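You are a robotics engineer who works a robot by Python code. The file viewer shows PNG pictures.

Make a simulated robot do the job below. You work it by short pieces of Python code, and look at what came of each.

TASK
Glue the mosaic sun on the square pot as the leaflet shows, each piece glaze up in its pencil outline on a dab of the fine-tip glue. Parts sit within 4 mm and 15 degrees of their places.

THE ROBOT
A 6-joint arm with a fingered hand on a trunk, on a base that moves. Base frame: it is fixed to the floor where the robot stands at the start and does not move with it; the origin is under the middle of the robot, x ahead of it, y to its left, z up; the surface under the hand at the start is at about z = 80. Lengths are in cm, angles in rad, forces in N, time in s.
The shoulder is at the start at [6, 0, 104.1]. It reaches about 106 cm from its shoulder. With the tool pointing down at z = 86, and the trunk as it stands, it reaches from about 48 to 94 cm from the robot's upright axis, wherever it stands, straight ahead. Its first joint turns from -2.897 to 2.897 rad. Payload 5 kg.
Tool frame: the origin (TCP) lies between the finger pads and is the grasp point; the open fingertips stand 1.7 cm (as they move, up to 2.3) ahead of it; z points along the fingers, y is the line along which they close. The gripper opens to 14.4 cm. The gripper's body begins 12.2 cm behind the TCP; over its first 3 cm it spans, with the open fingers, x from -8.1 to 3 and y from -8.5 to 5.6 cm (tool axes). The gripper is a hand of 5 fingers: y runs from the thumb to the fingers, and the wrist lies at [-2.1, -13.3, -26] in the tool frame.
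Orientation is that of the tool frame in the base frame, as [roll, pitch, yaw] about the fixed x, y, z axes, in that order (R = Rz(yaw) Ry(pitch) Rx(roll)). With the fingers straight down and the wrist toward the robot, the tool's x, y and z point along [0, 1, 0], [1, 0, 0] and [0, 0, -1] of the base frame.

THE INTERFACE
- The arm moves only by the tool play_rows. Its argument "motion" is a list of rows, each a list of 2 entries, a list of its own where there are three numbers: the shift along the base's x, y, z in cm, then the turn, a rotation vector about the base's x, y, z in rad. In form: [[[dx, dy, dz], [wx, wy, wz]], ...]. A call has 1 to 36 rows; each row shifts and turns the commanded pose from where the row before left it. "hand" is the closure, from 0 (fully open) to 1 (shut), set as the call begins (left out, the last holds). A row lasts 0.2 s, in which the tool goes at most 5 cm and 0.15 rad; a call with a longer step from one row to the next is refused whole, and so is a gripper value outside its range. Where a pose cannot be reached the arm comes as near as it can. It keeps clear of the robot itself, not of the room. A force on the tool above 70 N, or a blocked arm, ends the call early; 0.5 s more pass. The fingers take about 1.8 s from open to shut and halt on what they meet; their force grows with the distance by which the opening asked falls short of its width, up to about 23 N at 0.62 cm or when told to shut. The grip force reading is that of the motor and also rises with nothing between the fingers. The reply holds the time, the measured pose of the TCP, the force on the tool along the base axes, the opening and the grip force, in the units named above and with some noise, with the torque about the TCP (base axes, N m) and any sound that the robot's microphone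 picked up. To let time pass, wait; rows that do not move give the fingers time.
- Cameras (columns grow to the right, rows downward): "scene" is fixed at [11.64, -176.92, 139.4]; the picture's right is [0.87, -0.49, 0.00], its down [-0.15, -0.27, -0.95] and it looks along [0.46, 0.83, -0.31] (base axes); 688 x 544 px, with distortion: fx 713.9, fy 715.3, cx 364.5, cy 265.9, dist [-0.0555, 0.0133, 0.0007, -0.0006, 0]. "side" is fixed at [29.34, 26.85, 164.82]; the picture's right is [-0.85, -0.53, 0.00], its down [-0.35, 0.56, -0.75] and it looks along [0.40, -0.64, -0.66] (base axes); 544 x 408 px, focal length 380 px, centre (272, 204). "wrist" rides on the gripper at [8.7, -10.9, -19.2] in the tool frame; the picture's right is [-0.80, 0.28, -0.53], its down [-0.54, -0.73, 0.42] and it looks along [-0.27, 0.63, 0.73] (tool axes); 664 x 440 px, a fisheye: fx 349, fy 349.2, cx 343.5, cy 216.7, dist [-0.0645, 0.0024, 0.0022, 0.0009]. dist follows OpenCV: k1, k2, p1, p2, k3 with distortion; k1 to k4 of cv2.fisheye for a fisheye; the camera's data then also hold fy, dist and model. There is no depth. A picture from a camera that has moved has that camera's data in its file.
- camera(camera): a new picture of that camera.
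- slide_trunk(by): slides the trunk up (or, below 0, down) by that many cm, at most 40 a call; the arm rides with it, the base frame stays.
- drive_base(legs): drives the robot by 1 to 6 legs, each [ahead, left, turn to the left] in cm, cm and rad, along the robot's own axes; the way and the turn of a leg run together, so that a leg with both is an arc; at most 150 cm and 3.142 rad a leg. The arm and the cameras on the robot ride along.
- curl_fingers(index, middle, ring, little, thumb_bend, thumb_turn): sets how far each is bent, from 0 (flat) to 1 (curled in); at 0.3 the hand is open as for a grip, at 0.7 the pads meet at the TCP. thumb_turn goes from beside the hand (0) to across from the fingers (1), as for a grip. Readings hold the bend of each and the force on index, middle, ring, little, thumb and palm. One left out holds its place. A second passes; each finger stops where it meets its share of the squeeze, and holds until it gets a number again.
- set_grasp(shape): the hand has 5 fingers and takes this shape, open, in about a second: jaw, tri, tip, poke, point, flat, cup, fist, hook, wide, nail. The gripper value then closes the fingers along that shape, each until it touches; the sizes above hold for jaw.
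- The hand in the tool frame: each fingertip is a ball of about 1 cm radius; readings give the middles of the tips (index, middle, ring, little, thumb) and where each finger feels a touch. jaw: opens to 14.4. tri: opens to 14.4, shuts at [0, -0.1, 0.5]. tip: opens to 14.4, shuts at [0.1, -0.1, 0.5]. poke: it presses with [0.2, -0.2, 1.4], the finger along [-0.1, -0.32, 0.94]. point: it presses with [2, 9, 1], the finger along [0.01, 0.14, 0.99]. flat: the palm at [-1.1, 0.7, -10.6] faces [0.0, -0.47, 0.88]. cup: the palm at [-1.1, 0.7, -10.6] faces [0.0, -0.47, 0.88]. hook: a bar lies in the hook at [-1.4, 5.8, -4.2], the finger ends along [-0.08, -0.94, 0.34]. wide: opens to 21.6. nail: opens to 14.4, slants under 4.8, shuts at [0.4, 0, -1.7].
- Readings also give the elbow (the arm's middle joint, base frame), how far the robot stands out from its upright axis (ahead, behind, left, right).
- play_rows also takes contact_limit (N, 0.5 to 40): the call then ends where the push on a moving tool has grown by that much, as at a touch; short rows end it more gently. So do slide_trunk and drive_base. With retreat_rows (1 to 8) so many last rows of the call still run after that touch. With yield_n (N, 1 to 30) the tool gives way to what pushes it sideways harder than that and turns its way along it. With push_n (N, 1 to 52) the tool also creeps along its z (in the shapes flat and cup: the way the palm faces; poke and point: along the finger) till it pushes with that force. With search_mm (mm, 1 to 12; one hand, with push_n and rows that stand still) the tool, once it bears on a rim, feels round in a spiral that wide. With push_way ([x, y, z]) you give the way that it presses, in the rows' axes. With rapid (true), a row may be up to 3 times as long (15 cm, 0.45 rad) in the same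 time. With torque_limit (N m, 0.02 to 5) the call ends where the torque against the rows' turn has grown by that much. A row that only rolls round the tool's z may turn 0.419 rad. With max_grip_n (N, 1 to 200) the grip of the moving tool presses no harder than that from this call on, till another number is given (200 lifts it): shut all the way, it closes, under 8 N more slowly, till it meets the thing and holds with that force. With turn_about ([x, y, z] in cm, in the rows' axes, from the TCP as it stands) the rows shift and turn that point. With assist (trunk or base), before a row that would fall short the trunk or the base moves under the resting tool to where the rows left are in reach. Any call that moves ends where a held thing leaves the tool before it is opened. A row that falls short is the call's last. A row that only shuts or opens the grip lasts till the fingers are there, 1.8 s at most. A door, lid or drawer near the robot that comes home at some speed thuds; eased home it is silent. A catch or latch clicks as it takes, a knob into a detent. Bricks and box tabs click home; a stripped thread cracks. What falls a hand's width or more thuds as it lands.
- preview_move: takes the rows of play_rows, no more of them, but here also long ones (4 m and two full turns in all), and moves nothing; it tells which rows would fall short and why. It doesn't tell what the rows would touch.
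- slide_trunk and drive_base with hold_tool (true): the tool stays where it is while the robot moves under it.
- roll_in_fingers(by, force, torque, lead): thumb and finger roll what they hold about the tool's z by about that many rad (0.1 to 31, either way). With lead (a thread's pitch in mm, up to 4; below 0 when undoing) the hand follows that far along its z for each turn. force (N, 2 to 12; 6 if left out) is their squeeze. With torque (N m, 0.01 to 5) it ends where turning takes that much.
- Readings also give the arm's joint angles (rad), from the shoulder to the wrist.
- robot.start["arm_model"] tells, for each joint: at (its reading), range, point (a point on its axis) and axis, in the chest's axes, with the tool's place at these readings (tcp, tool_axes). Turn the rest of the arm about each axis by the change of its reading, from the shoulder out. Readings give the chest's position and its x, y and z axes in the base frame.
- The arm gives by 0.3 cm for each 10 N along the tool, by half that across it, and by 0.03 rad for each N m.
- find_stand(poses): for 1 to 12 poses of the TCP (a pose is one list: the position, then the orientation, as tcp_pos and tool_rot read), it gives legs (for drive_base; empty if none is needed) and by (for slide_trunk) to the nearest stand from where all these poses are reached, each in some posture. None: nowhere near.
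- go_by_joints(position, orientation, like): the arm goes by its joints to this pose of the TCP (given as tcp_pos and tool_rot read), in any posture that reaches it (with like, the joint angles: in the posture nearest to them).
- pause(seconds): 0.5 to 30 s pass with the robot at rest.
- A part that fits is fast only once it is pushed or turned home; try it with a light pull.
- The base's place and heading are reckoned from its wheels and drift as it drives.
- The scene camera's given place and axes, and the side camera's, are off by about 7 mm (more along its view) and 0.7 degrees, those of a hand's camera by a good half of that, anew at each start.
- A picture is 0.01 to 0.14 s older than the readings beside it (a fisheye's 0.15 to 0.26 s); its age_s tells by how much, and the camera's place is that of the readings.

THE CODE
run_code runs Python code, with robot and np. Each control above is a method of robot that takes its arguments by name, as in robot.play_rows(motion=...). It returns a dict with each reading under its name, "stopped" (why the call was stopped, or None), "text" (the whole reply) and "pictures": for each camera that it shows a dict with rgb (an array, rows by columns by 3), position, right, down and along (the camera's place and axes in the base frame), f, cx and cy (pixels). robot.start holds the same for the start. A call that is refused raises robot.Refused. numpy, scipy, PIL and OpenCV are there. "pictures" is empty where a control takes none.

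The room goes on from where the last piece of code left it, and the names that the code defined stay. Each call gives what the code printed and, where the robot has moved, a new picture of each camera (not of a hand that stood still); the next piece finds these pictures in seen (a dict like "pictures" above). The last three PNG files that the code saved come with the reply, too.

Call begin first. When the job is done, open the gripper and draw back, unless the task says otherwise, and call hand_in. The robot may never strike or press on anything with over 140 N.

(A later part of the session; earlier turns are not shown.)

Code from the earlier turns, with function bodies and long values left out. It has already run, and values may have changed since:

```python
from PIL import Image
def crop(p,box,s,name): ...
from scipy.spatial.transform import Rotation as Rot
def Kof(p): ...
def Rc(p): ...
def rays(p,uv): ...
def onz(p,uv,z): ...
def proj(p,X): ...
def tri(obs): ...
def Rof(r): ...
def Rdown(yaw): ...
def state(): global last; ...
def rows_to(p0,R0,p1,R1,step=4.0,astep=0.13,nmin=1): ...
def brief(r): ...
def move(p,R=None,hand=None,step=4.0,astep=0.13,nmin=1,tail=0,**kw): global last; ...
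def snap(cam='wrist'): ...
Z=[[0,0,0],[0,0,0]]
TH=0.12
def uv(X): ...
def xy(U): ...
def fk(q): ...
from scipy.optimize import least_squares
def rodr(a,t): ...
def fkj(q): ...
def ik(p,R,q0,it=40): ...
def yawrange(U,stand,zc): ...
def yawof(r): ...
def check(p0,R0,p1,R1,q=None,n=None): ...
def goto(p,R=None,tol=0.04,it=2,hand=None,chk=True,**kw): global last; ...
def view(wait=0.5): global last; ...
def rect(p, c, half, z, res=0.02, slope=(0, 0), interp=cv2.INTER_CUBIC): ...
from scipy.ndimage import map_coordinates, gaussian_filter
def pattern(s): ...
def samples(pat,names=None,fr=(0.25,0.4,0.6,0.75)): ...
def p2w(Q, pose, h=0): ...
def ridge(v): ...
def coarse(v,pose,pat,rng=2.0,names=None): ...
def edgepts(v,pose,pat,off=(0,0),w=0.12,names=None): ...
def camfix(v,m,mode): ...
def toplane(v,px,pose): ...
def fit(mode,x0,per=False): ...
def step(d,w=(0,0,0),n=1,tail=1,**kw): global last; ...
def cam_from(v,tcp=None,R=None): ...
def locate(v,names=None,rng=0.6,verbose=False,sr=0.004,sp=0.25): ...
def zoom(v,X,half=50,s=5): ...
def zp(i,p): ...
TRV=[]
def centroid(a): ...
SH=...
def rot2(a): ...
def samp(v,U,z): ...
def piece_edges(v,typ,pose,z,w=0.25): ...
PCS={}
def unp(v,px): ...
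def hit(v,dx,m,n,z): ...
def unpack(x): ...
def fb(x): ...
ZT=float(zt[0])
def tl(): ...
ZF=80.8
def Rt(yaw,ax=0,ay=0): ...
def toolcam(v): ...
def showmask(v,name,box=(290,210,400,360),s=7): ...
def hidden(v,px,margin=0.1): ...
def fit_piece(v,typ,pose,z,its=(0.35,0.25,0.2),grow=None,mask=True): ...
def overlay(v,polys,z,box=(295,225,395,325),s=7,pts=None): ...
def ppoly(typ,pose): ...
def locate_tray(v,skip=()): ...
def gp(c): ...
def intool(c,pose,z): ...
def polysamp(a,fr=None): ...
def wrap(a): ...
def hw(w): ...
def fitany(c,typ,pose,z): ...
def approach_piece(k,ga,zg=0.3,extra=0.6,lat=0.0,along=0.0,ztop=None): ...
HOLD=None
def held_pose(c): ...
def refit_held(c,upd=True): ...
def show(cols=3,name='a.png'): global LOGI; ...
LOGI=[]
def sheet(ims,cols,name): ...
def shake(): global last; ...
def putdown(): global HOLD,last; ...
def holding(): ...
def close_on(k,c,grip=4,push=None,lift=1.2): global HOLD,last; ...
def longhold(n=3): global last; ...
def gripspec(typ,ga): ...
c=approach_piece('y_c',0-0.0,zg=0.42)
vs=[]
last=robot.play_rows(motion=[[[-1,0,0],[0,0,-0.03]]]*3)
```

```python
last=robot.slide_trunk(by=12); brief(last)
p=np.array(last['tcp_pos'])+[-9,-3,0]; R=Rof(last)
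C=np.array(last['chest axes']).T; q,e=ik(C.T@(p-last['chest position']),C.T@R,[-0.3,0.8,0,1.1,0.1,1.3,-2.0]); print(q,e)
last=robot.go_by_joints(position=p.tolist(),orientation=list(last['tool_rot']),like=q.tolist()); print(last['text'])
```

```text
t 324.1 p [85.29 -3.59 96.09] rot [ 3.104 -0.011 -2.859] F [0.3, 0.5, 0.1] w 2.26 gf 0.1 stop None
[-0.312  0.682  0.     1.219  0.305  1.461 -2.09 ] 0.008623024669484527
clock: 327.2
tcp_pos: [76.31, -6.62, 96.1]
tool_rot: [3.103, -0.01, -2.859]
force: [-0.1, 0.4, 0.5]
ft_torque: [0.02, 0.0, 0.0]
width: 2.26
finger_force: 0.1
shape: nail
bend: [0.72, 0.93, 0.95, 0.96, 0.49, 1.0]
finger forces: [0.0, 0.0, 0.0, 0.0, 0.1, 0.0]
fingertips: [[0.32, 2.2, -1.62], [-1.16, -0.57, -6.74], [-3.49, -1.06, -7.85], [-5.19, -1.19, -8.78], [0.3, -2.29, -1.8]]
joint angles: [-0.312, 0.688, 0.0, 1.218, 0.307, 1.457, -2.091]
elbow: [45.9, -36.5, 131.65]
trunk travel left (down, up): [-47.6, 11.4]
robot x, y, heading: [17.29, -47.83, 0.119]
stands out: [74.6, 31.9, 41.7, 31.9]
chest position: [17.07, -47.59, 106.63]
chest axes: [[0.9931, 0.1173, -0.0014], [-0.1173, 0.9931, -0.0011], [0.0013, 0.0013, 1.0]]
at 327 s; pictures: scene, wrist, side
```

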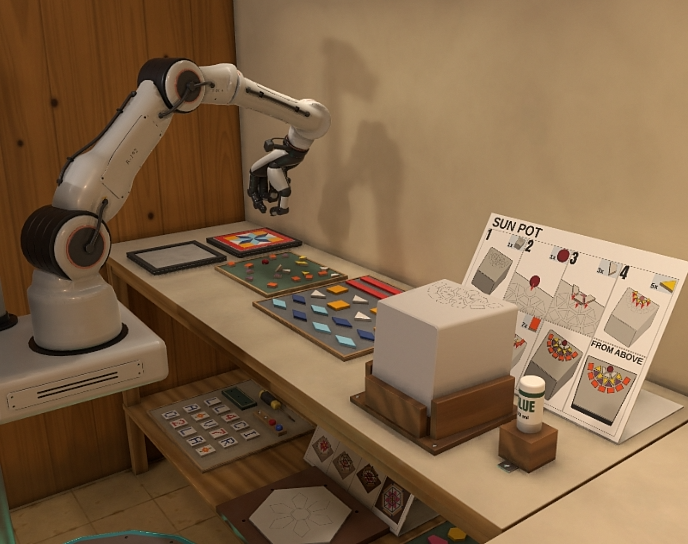

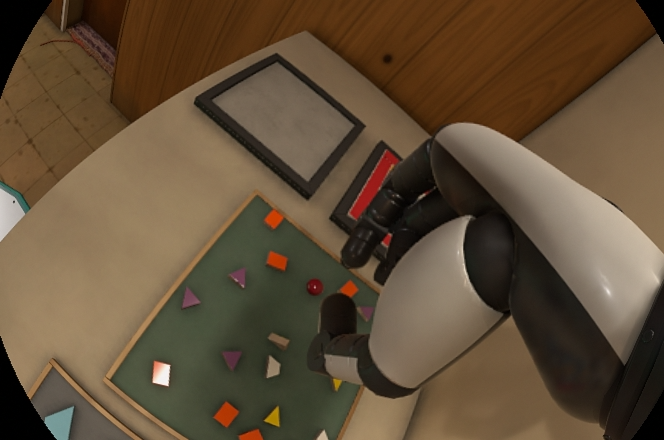

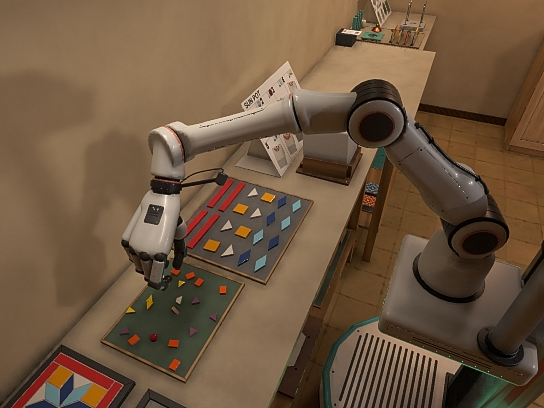

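```python
def precheck(rows):
    C=np.array(last['chest axes']).T; c=np.array(last['chest position']); q=np.array(last['joint angles'])
    p,R,_=fkj(q); p=C@p+c; R=C@R
    for d,w in rows:
        if not (np.any(d) or np.any(w)): continue
        p=p+d; R=Rot.from_rotvec(w).as_matrix()@R; q2,e=ik(C.T@(p-c),C.T@R,q)
        if e>0.12: raise RuntimeError(f'unreachable {uv(p)} e={e:.2f} q={q2}')
        if np.abs(q2-q).max()>0.6: raise RuntimeError(f'joint jump at {uv(p)} {q} {q2}')
        q=q2
    return q
def play(rows,okstop=False,**kw):
    global last
    precheck(rows)
    for i in range(0,len(rows),36):
        last=robot.play_rows(motion=rows[i:i+36],**kw)
        if 'out of reach' in last['text']: print(last['text']); raise RuntimeError('short')
        for l in last['text'].split('\n'):
            if 'sound' in l.lower() or 'heard' in l.lower() or 'thud' in l.lower(): print('!!',l)
        if last['stopped']:
            if okstop: break
            print(last['text']); raise RuntimeError('stopped: '+str(last['stopped']))
    return last
def move(p,R=None,hand=None,step=4.0,astep=0.13,nmin=1,tail=0,**kw):
    p0=np.array(last['tcp_pos']);R0=Rof(last)
    if R is None: R=R0
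    if hand is not None: kw['hand']=hand
    return play(rows_to(p0,R0,p,R,step,astep,nmin)+[Z]*tail,**kw)
def step(d,w=(0,0,0),n=1,tail=1,**kw):
    return play([[(np.array(d,float)/n).tolist(),(np.array(w,float)/n).tolist()]]*n+[Z]*tail,**kw)
def goto(p,R=None,it=0,hand=None,**kw):
    move(p,R,hand=hand,**kw)
    for k in range(it):
        if np.linalg.norm(np.array(p)-last['tcp_pos'])>0.15: move(p,R,tail=1)
    return last
def trunk(zc):
    global last
    by=zc-last['chest position'][2]
    if abs(by)>0.5:
        last=robot.slide_trunk(by=float(by))
        if last['stopped']: print(last['text']); raise RuntimeError('trunk stopped')
goto(xy([78,-20,98]),Rdown(np.radians(45))); trunk(96)
vs=[]
for U,yaw in [((80,-20,86),60),((84,-24,85),15),((74,-21,84),5),((82,-8,86),10)]:
    goto(xy(U),Rdown(np.radians(yaw))); vs.append(locate_tray(view(),['y_e','y_c','y_b']))
sheet([rect(v,(81.5,-15),(7.5,5),ZT,0.025) for v in vs],4,'a.png')
```

```text
at 339 s; pictures: scene, wrist, side, a.png
```

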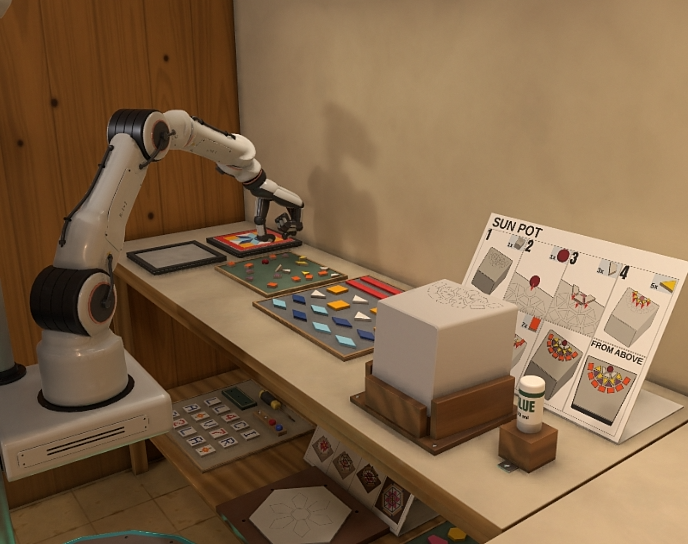

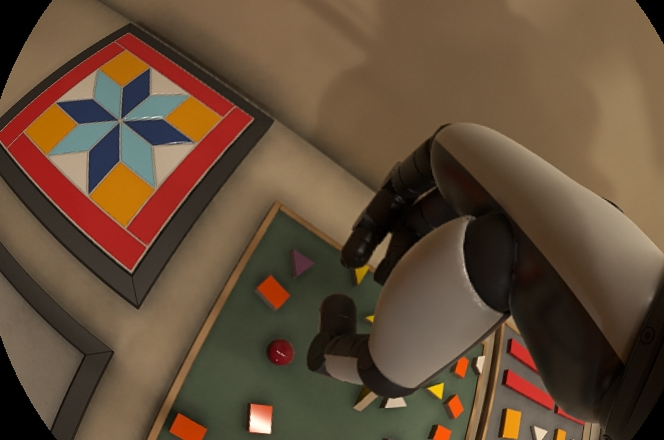

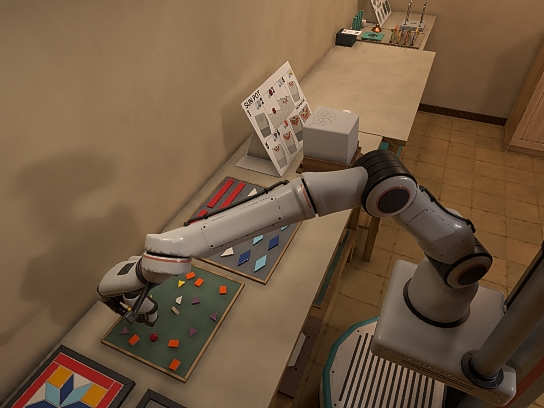

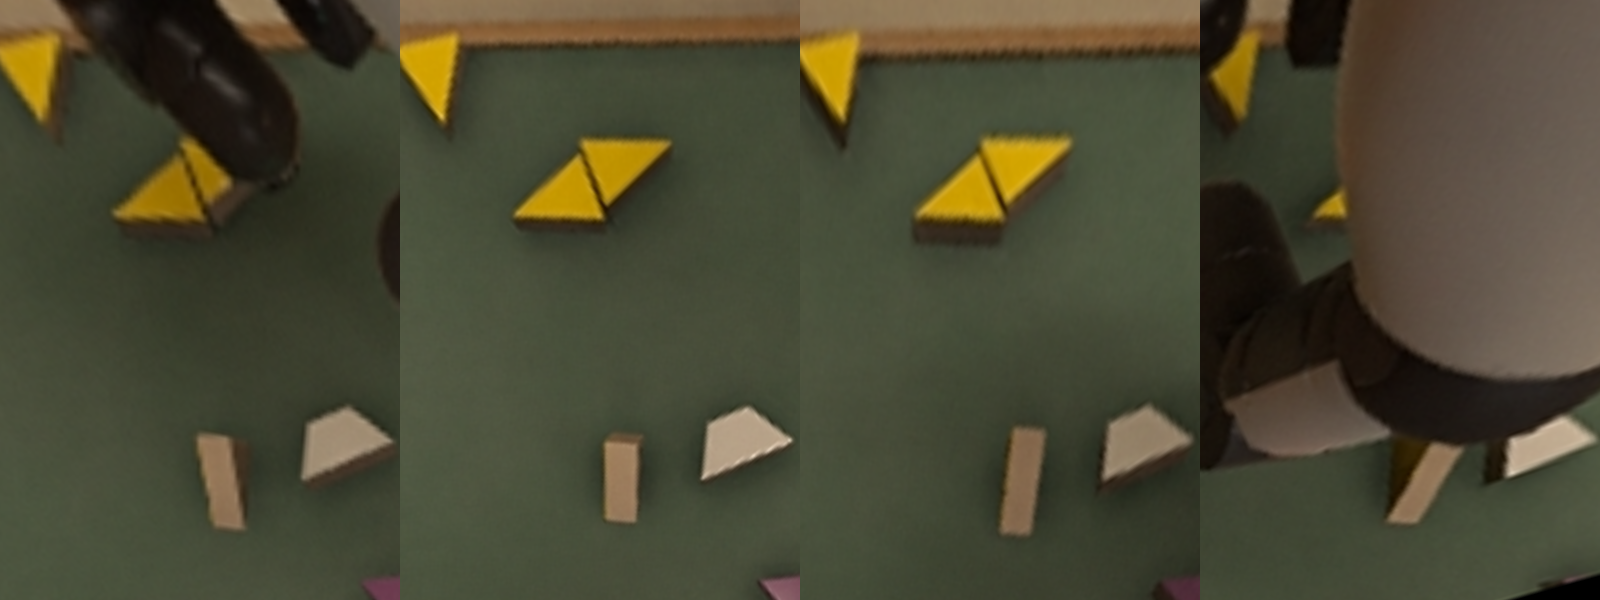

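```python
for k,g in (('y_c',(84.07,-14.13,1.925)),('y_b',(84.9,-15.4,-1.18))):
    rs=[fit_piece(v,'Y',g,ZT) for v in vs[1:3]]; print(k,[(r['pose'],r['frac']) for r in rs]); PCS[k]['pose']=rs[0]['pose']
PCS['y_e']['gone']=True
goto(xy([78,-13,88]),Rdown(TH+np.radians(20)))
last=robot.set_grasp(shape='poke'); print(last['text'])
```

```text
y_c [(array([ 84.091, -14.129,   1.928]), np.float64(0.9787234042553191)), (array([ 84.095, -14.133,   1.941]), np.float64(0.9574468085106383))]
y_b [(array([ 84.931, -15.504,  -1.191]), np.float64(0.9574468085106383)), (array([ 84.935, -15.497,  -1.2  ]), np.float64(0.9574468085106383))]
clock: 341.2
tcp_pos: [78.88, -3.55, 87.88]
tool_rot: [3.135, 0.001, 2.041]
force: [-0.9, -0.7, -0.2]
ft_torque: [0.0, -0.02, 0.04]
width: 0.0
finger_force: 0.0
shape: poke
bend: [0.7, 0.9, 0.92, 0.93, 1.0, 0.93]
finger forces: [0.0, 0.0, 0.1, 0.0, 0.0, 0.0]
fingertips: [[0.3, 0.26, 0.46], [-1.28, -0.52, -6.09], [-3.65, -1.04, -7.2], [-5.53, -1.31, -8.17], [1.6, -0.09, -5.39]]
joint angles: [-0.552, 0.417, 0.0, 1.564, -0.401, 0.614, 0.213]
elbow: [37.06, -36.05, 126.89]
trunk travel left (down, up): [-36.9, 22.1]
robot x, y, heading: [17.29, -47.83, 0.119]
stands out: [73.5, 31.9, 42.4, 31.9]
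chest position: [17.07, -47.69, 96.0]
chest axes: [[0.9931, 0.1173, -0.0011], [-0.1173, 0.9931, -0.0013], [0.0009, 0.0014, 1.0]]
at 341 s; pictures: scene, wrist, side
```

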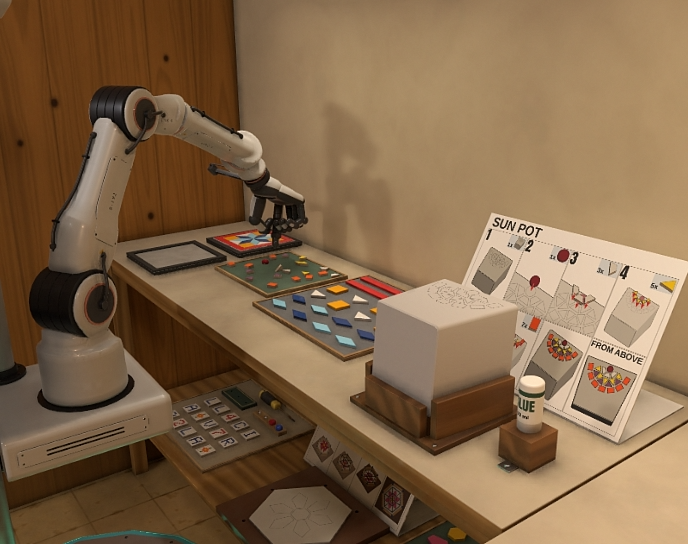

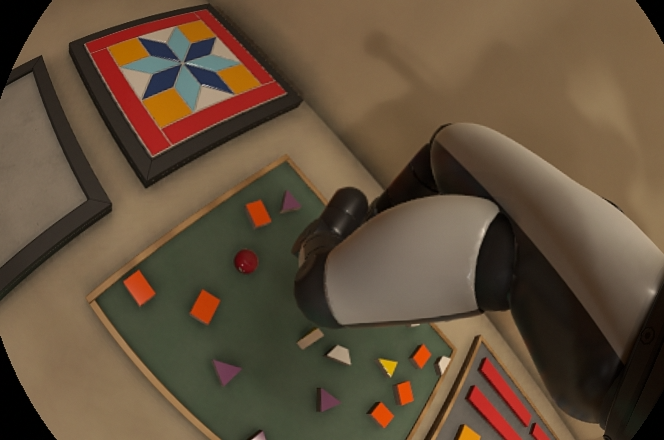

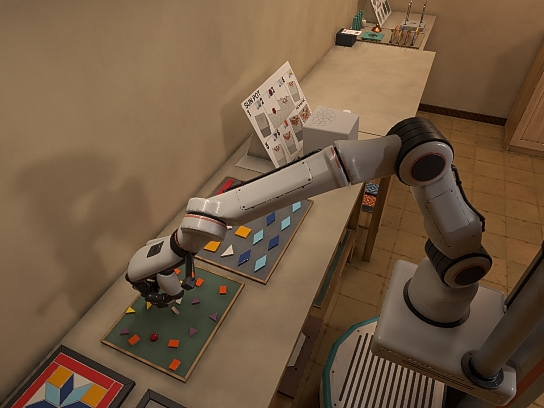

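```python
R=Rdown(TH+np.radians(20)); tipo=np.array(last['fingertips'][0])
goto(xy([77.75,-13.0,ZF+3.5])-R@tipo,R); goto(xy([77.75,-13.0,ZF+1.5])-R@tipo,R,it=1,nmin=3)
c=locate_tray(view()); b=uv(c['tcp']+c['R']@tipo); print(b,c['n'])
step(xy([77.75-b[0],-13.9-b[1],ZF+1.5-b[2]]),n=3)
for i in range(8):
    step(xy([0,-0.2,0]),n=2,tail=0,contact_limit=4,okstop=True); print(uv(np.array(last['tcp_pos'])+Rof(last)@tipo),last['finger forces'][0],last['stopped'])
    if last['stopped']: break
step(xy([0,0.6,1.0]),n=2); step((0,0,3),n=2)
goto(xy([78,-23,87]),R); v=locate_tray(view())
sheet([rect(v,(77.5,-17),(4,4),ZT,0.012)],1,'a.png')
```

```text
[ 77.781 -12.96   82.366] 3
[ 77.741 -14.093  82.281] 0.0 None
[ 77.741 -14.253  82.241] 0.0 None
[ 77.664 -14.395  82.331] 0.0 None
[ 77.759 -14.689  82.361] 0.1 None
[ 77.81  -14.856  82.201] 0.1 None
[ 77.752 -15.081  82.421] 0.0 None
[ 77.861 -15.346  82.211] 0.0 None
[ 77.707 -15.619  82.211] 0.2 None
at 355 s; pictures: scene, wrist, side, a.png
```

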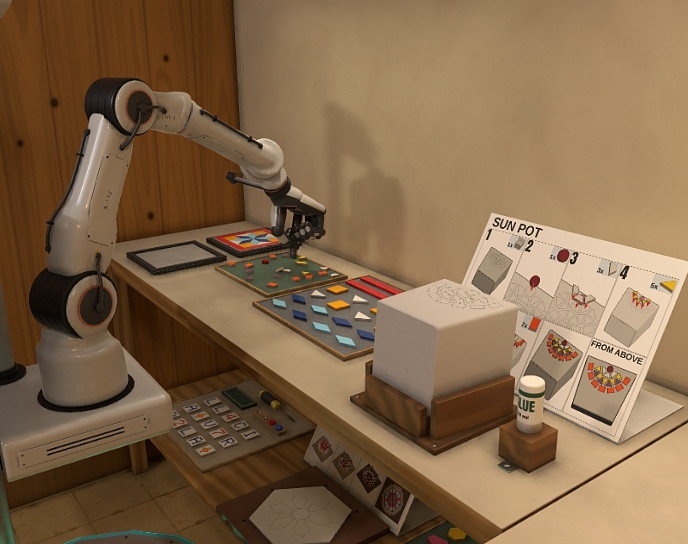

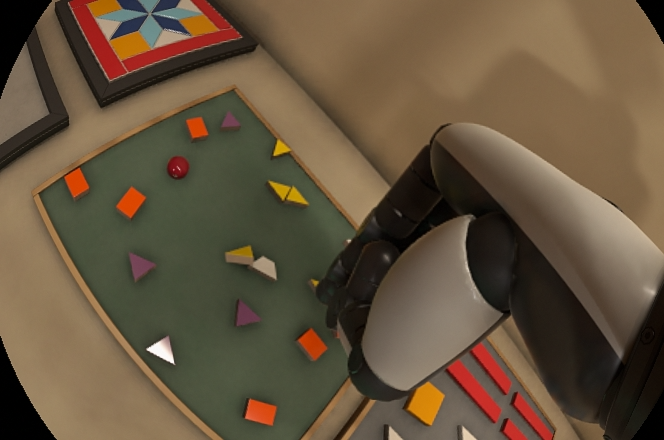

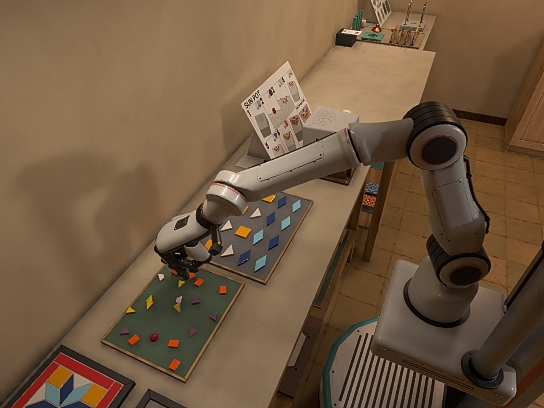

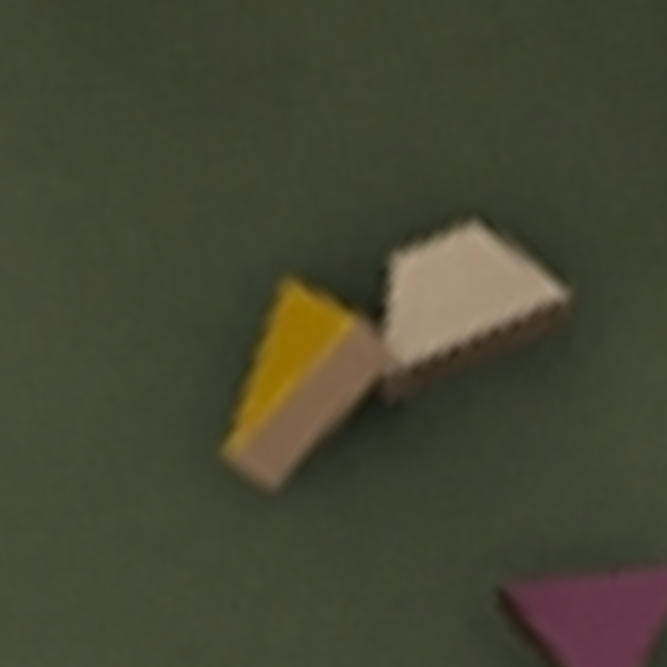

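```python
goto(xy([76.25,-19.2,ZF+3.5])-R@tipo,R); goto(xy([76.25,-19.2,ZF+1.25])-R@tipo,R,it=1,nmin=4)
print(uv(np.array(last['tcp_pos'])+Rof(last)@tipo),last['finger forces'][0])
step(xy([2.2,-0.7,0]),n=14,tail=0,contact_limit=4,okstop=True); print(uv(np.array(last['tcp_pos'])+Rof(last)@tipo),last['finger forces'][0],last['stopped'])
step(xy([-0.3,0,0.6]),n=2); step((0,0,3),n=2)
goto(xy([82,-26,87]),R); v=locate_tray(view(),['w_c'])
sheet([rect(v,(78.5,-17),(4,4),ZT,0.012)],1,'a.png')
```

```text
[ 76.291 -19.164  82.151] 0.0
[ 78.303 -19.67   81.98 ] 0.0 None
at 364 s; pictures: scene, wrist, side, a.png
```

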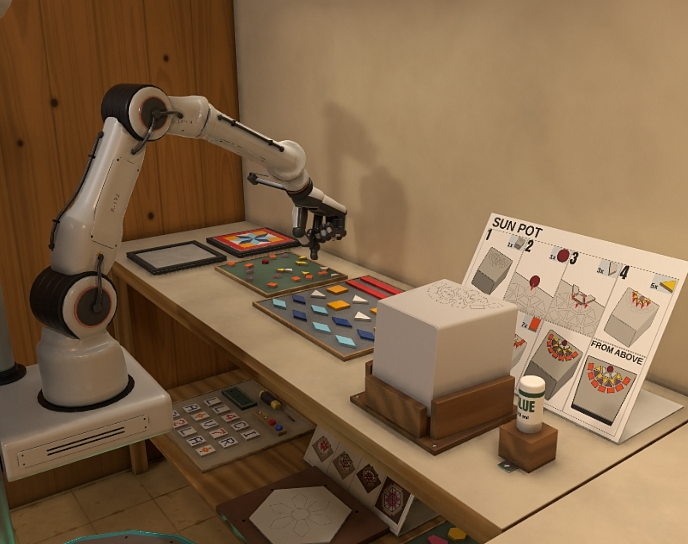

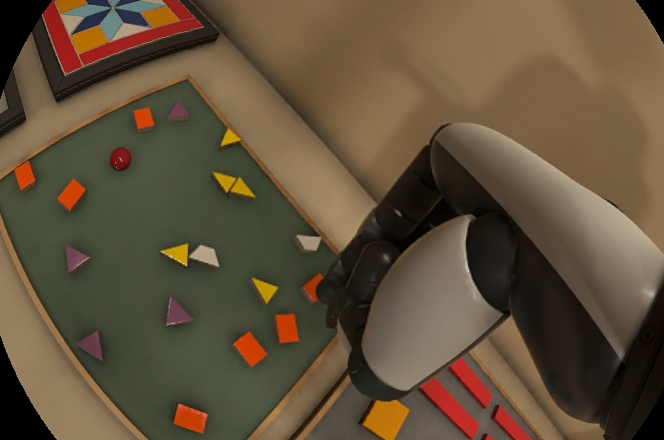

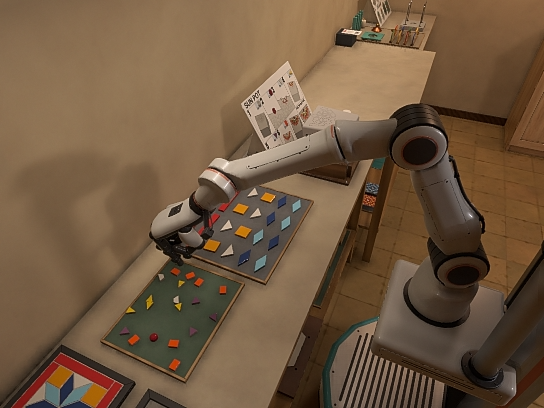

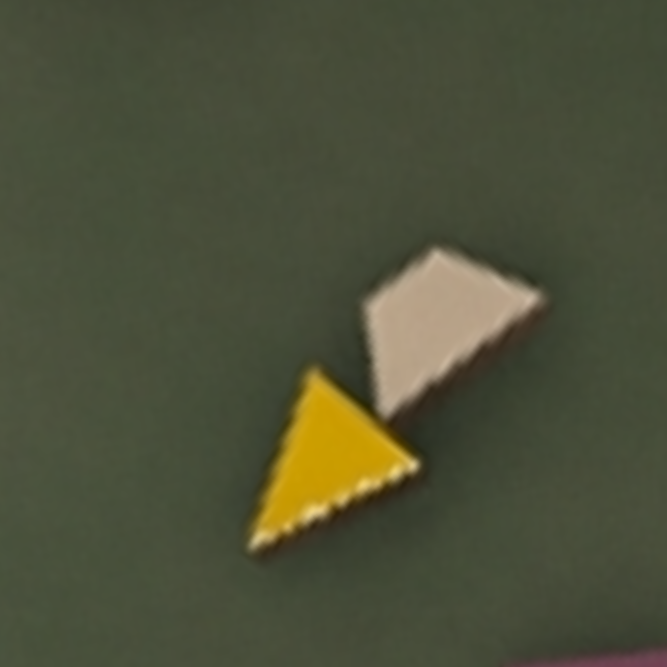

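```python
def findpiece(c,typ,xy0,z=None,nang=None):
    z=ZT if z is None else z; best=None
    for a in np.arange(0,2*np.pi,np.pi/9):
        r=fit_piece(c,typ,[xy0[0],xy0[1],a],z,its=(0.4,0.3,0.2))
        if r is None: continue
        sc=r['frac']-8*r['rms']
        if best is None or sc>best[0]: best=(sc,r)
    r=best[1]; r['pose'][2]=wrap(r['pose'][2]); return r
for k,g in (('y_e',(77.0,-16.9)),('w_c',(78.6,-18.3))):
    r=findpiece(v,PCS[k]['t'],g); print(k,r['pose'],r['frac'],r['rms']); PCS[k]['pose']=r['pose']; PCS[k]['gone']=False
last=robot.set_grasp(shape='nail'); play([Z]*3,hand=hw(2.8))
RV=[]
for U,yaw in [((76,-14,83.5),15),((70,-8,83.5),15),((74,-18,83.5),70)]:
    goto(xy(U),Rdown(TH+np.radians(yaw))); RV.append(locate_tray(view()))
zs=[zoom(v,xy([77.3,-7.4,81.2]),25,10) for v in RV]
S=snap('scene'); zs.append((np.array(Image.fromarray(S['rgb']).crop((250,248,280,278)).resize((500,500),Image.BICUBIC)),0))
sheet([z[0] for z in zs],2,'a.png'); print([z[1] for z in zs])
```

```text
y_e [ 77.011 -16.912   2.419] 0.9574468085106383 0.03554662982887309
w_c [ 78.63  -18.237  -2.499] 1.0 0.00962438655386317
[(242, 198), (336, 204), (332, 161), 0]
at 374 s; pictures: scene, wrist, side, a.png
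```

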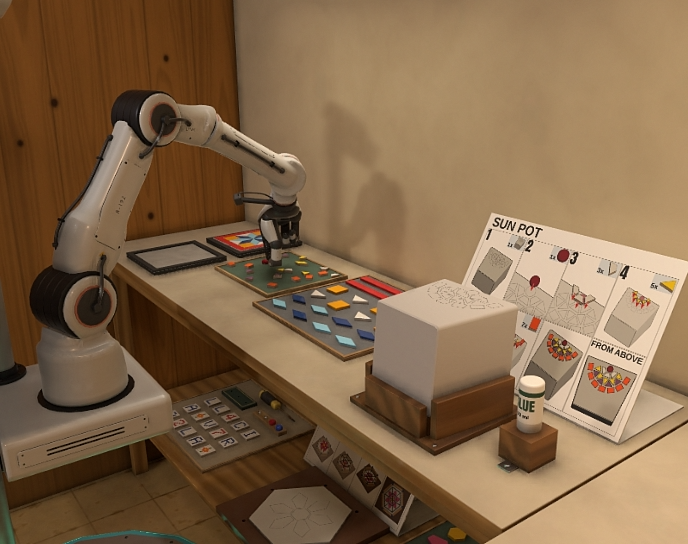

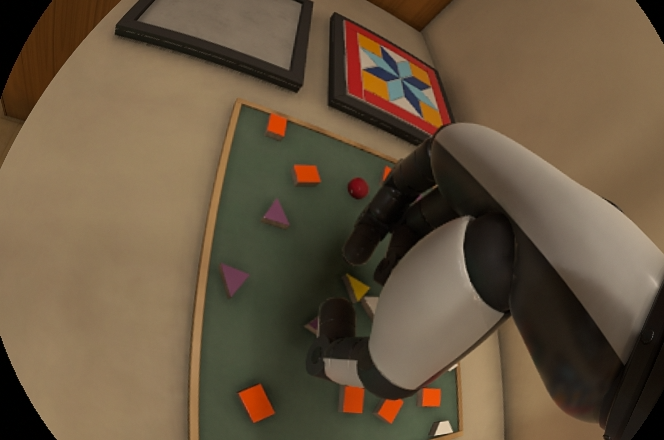

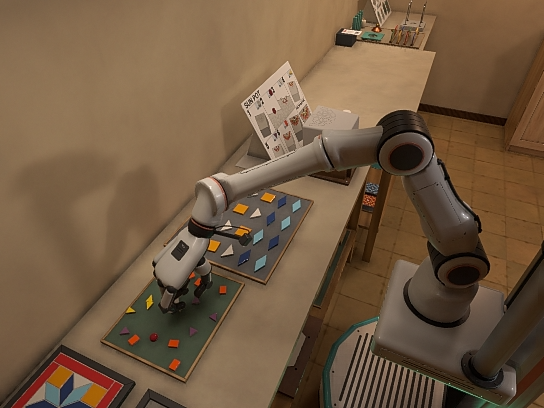

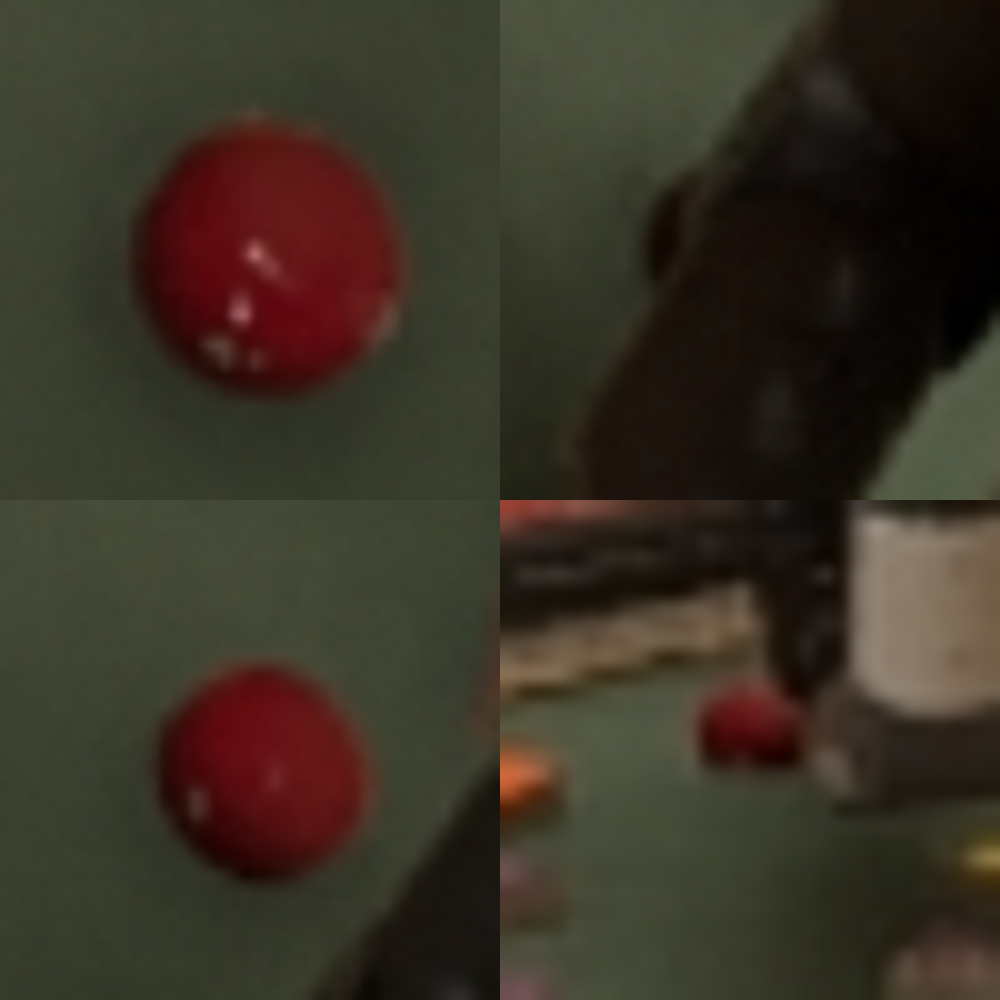

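```python
def red_edges(c,X,r=1.0,w=0.35):
    o=c['position']; d=X-o; d/=np.linalg.norm(d); e1=np.cross(d,[0,0,1.]); e1/=np.linalg.norm(e1); e2=np.cross(d,e1)
    a=np.arange(48)*2*np.pi/48; D=np.cos(a)[:,None]*e1+np.sin(a)[:,None]*e2; t=np.linspace(r-w,r+w,29)
    Pp=X+D[:,None]*t[None,:,None]; px=proj(c,Pp.reshape(-1,3)); im=c['rgb'].astype(float)
    red=(im[...,0]-1.45*im[...,1]); pr=map_coordinates(red,[px[:,1],px[:,0]],order=1).reshape(48,-1)
    out=np.zeros(48); ok=np.zeros(48,bool)
    for i in range(48):
        p=pr[i]; ins=np.where(p>12)[0]
        if len(ins)==0 or ins[-1]>25: continue
        j=ins[-1]; hi=p[max(0,j-6):j+1].max(); lo=p[min(28,j+2):min(29,j+8)].mean(); th=(hi+lo)/2; jj=np.where(p[:min(28,j+4)]>th)[0]
        if len(jj)==0: continue
        j=jj[-1]; out[i]=t[j]+(t[1]-t[0])*np.clip((p[j]-th)/max(p[j]-p[j+1],1e-6),0,1); ok[i]=True
    px=proj(c,X+D*out[:,None]); ok&=~hidden(c,px); return px,ok
X=xy([77.3,-7.4,81.3]); vv=[cam_from(v) for v in TRV]+[RV[0],RV[2]]
for it in range(3):
    E=[(c,)+red_edges(c,X) for c in vv]; E=[(c,rays(c,px[ok])) for c,px,ok in E if ok.mean()>0.8]
    def f(x): return np.concatenate([np.linalg.norm(np.cross(x[:3]-c['position'],d),axis=1)-x[3] for c,d in E])
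    o=least_squares(f,np.r_[X,1.0],loss='soft_l1',f_scale=0.03); X=o.x[:3]; print(uv(X),o.x[3],len(E),np.std(o.fun))
REDH=X[2]-ZF; REDR=o.x[3]; PCS['red']['pose'][:2]=uv(X)[:2]; print(REDH)
```

```text
[77.409 -7.447 81.103] 0.9396097569266715 11 0.058054596530713744
[77.424 -7.443 81.087] 0.9398020707104617 12 0.06309270402623633
[77.424 -7.443 81.086] 0.9401612865469652 12 0.06305303092433735
0.2857762541298001
at 374 s; pictures: none, as the robot has not moved
```

```python
THK=ZT-ZF
def fit_red(c,pose,z):
    X=xy([pose[0],pose[1],z-THK+REDH])
    for it in range(3):
        px,ok=red_edges(c,X,0.97)
        if ok.sum()<8: return None
        d=rays(c,px[ok]); X0=X.copy()
        o=least_squares(lambda x:np.r_[np.linalg.norm(np.cross(np.r_[x[:2],X0[2]]-c['position'],d),axis=1)-x[2],(x[2]-0.96)*3,0.03*(x[:2]-X0[:2])],np.r_[X[:2],0.96],loss='soft_l1',f_scale=0.03); X[:2]=o.x[:2]
    return dict(pose=np.r_[uv(X)[:2],pose[2]],frac=ok.mean(),rms=np.std(o.fun),px=px,ok=ok,ne=4,grow=o.x[2])
def close_deep(k,grip=5,lift=1.2):
    global last,HOLD
    pc=PCS[k]
    play([Z]*3,push_n=3); tl()
    c=locate_tray(view(),[k]); it=intool(c,pc['pose'],ZT); HOLD=dict(k=k,t=pc['t'],p=it[:3],a=it[3]); print('before',it)
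    play([Z]*3,hand=1.0,max_grip_n=grip,push_n=3); tl()
    c=locate_tray(view(),[k]); refit_held(c)
    step((0,0,0.5),n=4,tail=0,okstop=True); tl()
    if holding(): step((0,0,lift-0.5),n=2,okstop=True); tl()
    if not holding(): print('LOST'); HOLD=None; return False
    c=cam_from(view()); refit_held(c); pc['gone']=True; return True
goto(xy([76,-10,84.5]),Rdown(TH))
c=approach_piece('red',np.radians(-35),zg=0.2,extra=0.7)
close_deep('red',lift=1.0); show()
```

```text
approach red it 4 err [-0.05  -0.042 -0.009] frac 0.75 n 2
[77.88  1.59 80.12] [ 3.1   -0.006  1.08 ] [-0.51, -0.22, 1.98] ff 0.4 2.6 touch [[0.79, 1.93, -0.51], [0.44, -2.51, -0.7]] tips [0.34, 2.52, -1.63] [0.27, -2.49, -1.86] w 2.87 g 0.1
before [ 0.337 -0.22  -1.297  0.959]
[77.88  1.59 80.08] [ 3.099 -0.006  1.077] [-0.02, -0.4, 3.3] ff 3.5 3.0 touch [[0.47, 0.89, -1.13], [0.35, -1.39, -1.22]] tips [0.37, 1.61, -1.59] [0.29, -2.08, -1.88] w 1.58 g 5.0
held [ 0.344 -0.116 -1.293  0.959] frac 0.46 rms 0.056 edges 4
[77.86  1.66 80.61] [ 3.099 -0.006  1.079] None ff 2.9 2.8 touch [[0.32, 0.89, -1.29], [0.28, -1.08, -1.39]] tips [0.37, 1.61, -1.59] [0.24, -2.03, -1.82] w 1.48 g 4.9
[77.96  1.59 81.18] [ 3.099 -0.005  1.081] None ff 2.8 2.8 touch [[0.32, 0.93, -1.28], [0.29, -1.06, -1.34]] tips [0.37, 1.61, -1.59] [0.24, -2.03, -1.82] w 1.48 g 5.1
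held [ 0.364 -0.162 -1.295  0.958] frac 0.5 rms 0.046 edges 4
at 389 s; pictures: scene, wrist, side, a.png
```

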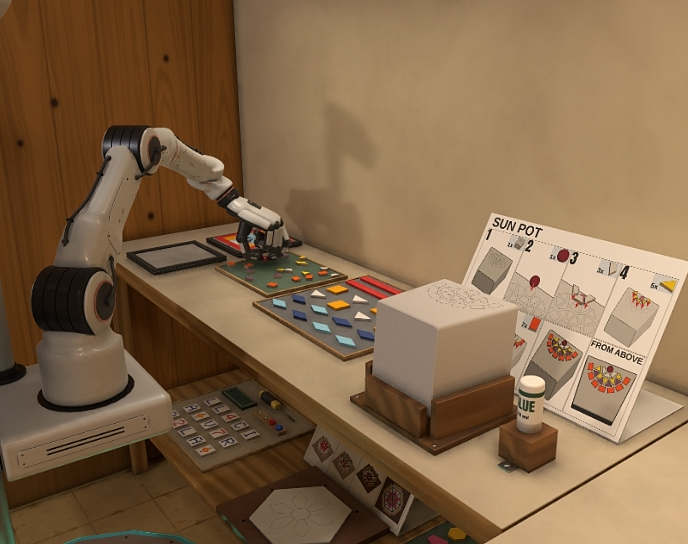

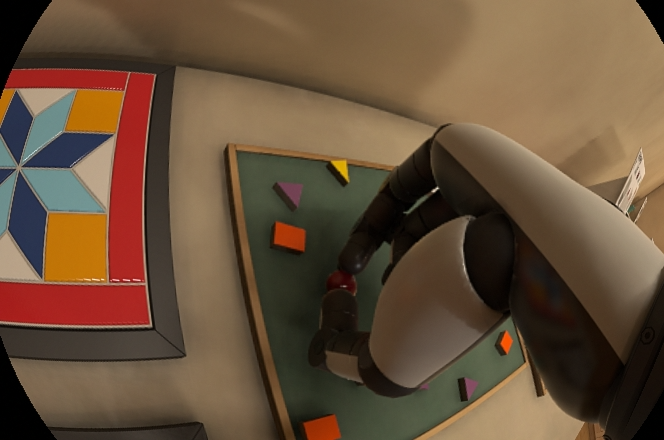

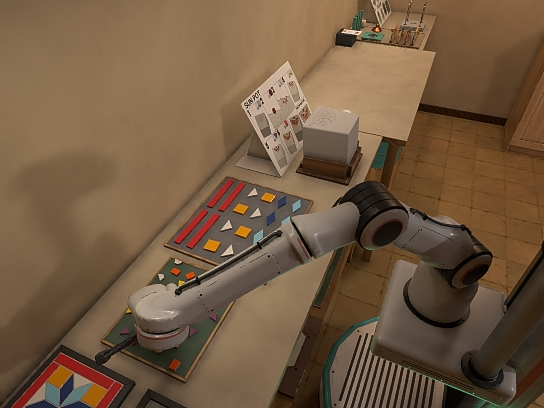

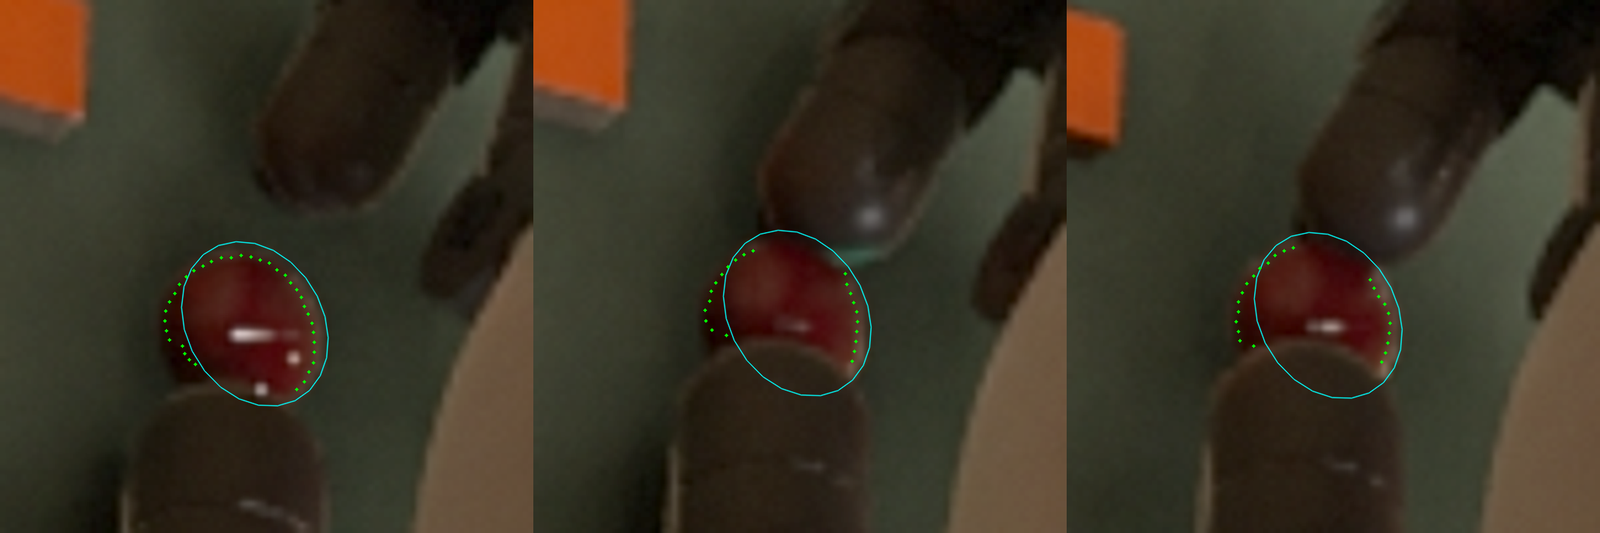

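```python
play([[[-0.5,-1.0,0],[0,0,0.06]]]*2+[[[0.5,1.0,0],[0,0,-0.06]]]*2); tl()
for i in range(2):
    last=robot.pause(seconds=5); tl(); refit_held(cam_from(view()))
LOGI=[]
```

```text
[77.73  1.63 81.02] [3.099 0.001 1.078] None ff 2.7 2.9 touch [[0.32, 0.94, -1.29], [0.3, -1.1, -1.37]] tips [0.37, 1.61, -1.59] [0.24, -2.03, -1.82] w 1.48 g 5.0
[77.76  1.68 81.04] [ 3.099 -0.008  1.078] [-0.01, 0.01, -0.08] ff 2.1 2.0 touch [[0.44, 0.79, -0.58], [0.39, -1.19, -0.73]] tips [0.43, 1.49, -1.55] [0.37, -1.96, -1.79] w 1.19 g 3.0
held [ 0.761 -0.409 -1.302  0.957] frac 0.5 rms 0.078 edges 4
[77.76  1.68 81.04] [ 3.099 -0.008  1.078] [0.0, -0.01, 0.0] ff 2.8 3.0 touch [[0.5, 0.96, -0.64], [0.51, -1.07, -0.69]] tips [0.46, 1.51, -1.6] [0.37, -1.96, -1.79] w 1.11 g 2.6
held [ 0.774 -0.396 -1.301  0.956] frac 0.5 rms 0.061 edges 4
at 402 s; pictures: scene, wrist, side
```

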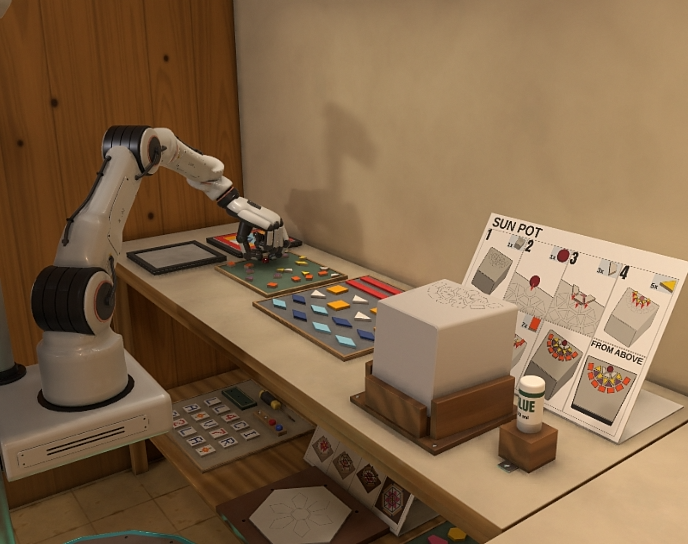

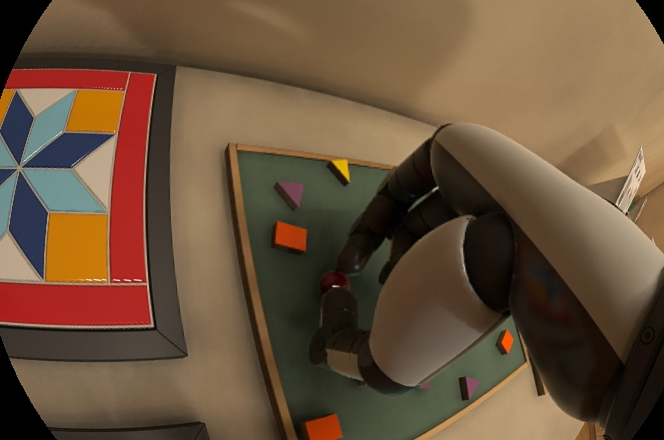

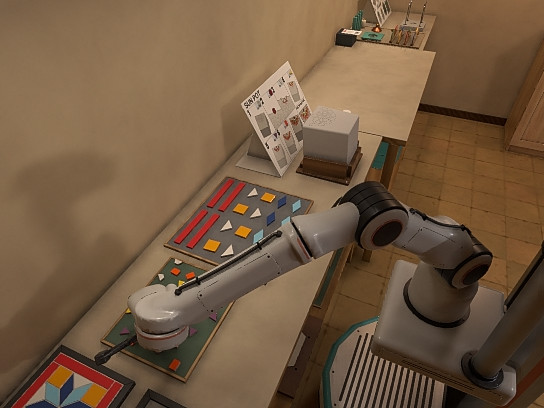

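```python
def wiggle(n=3,wait=5):
    global last
    for i in range(n):
        play([[[-0.5,-0.8,0.1],[0,0,0.06]]]*2+[[[0.5,0.8,-0.1],[0,0,-0.06]]]*2,okstop=True); last=robot.pause(seconds=wait); tl()
        if not holding(): print('LOST in hold'); return False
        refit_held(cam_from(view()))
        if i<n-1: LOGI.pop()
    return True
wiggle(4); show()
```

```text
[77.82  1.61 81.1 ] [ 3.101 -0.001  1.08 ] [0.08, 0.01, -0.15] ff 3.3 3.4 touch [[0.45, 0.77, -0.6], [0.41, -1.04, -0.74]] tips [0.42, 1.49, -1.47] [0.37, -1.96, -1.79] w 1.01 g 2.7
held [ 0.788 -0.39  -1.301  0.956] frac 0.48 rms 0.072 edges 4
[77.88  1.55 81.  ] [ 3.099 -0.006  1.08 ] [-0.09, 0.0, -0.12] ff 2.6 2.8 touch [[0.39, 0.88, -0.56], [0.36, -1.08, -0.7]] tips [0.42, 1.49, -1.47] [0.37, -1.96, -1.79] w 0.95 g 3.3
held [ 0.806 -0.443 -1.303  0.955] frac 0.48 rms 0.06 edges 4
[77.92  1.6  81.17] [ 3.101 -0.005  1.078] [0.04, 0.06, -0.15] ff 3.4 3.5 touch [[0.57, 0.89, -0.64], [0.36, -1.01, -0.65]] tips [0.34, 1.56, -1.57] [0.28, -1.85, -1.7] w 0.96 g 3.3
held [ 0.799 -0.431 -1.303  0.954] frac 0.5 rms 0.063 edges 4
[77.77  1.6  81.07] [ 3.101 -0.005  1.08 ] [0.06, 0.14, -0.04] ff 3.3 3.3 touch [[0.5, 0.83, -0.6], [0.44, -1.13, -0.57]] tips [0.34, 1.56, -1.57] [0.31, -1.92, -1.67] w 0.96 g 2.8
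held [ 0.8   -0.447 -1.303  0.954] frac 0.54 rms 0.071 edges 4
at 428 s; pictures: scene, wrist, side, a.png
```

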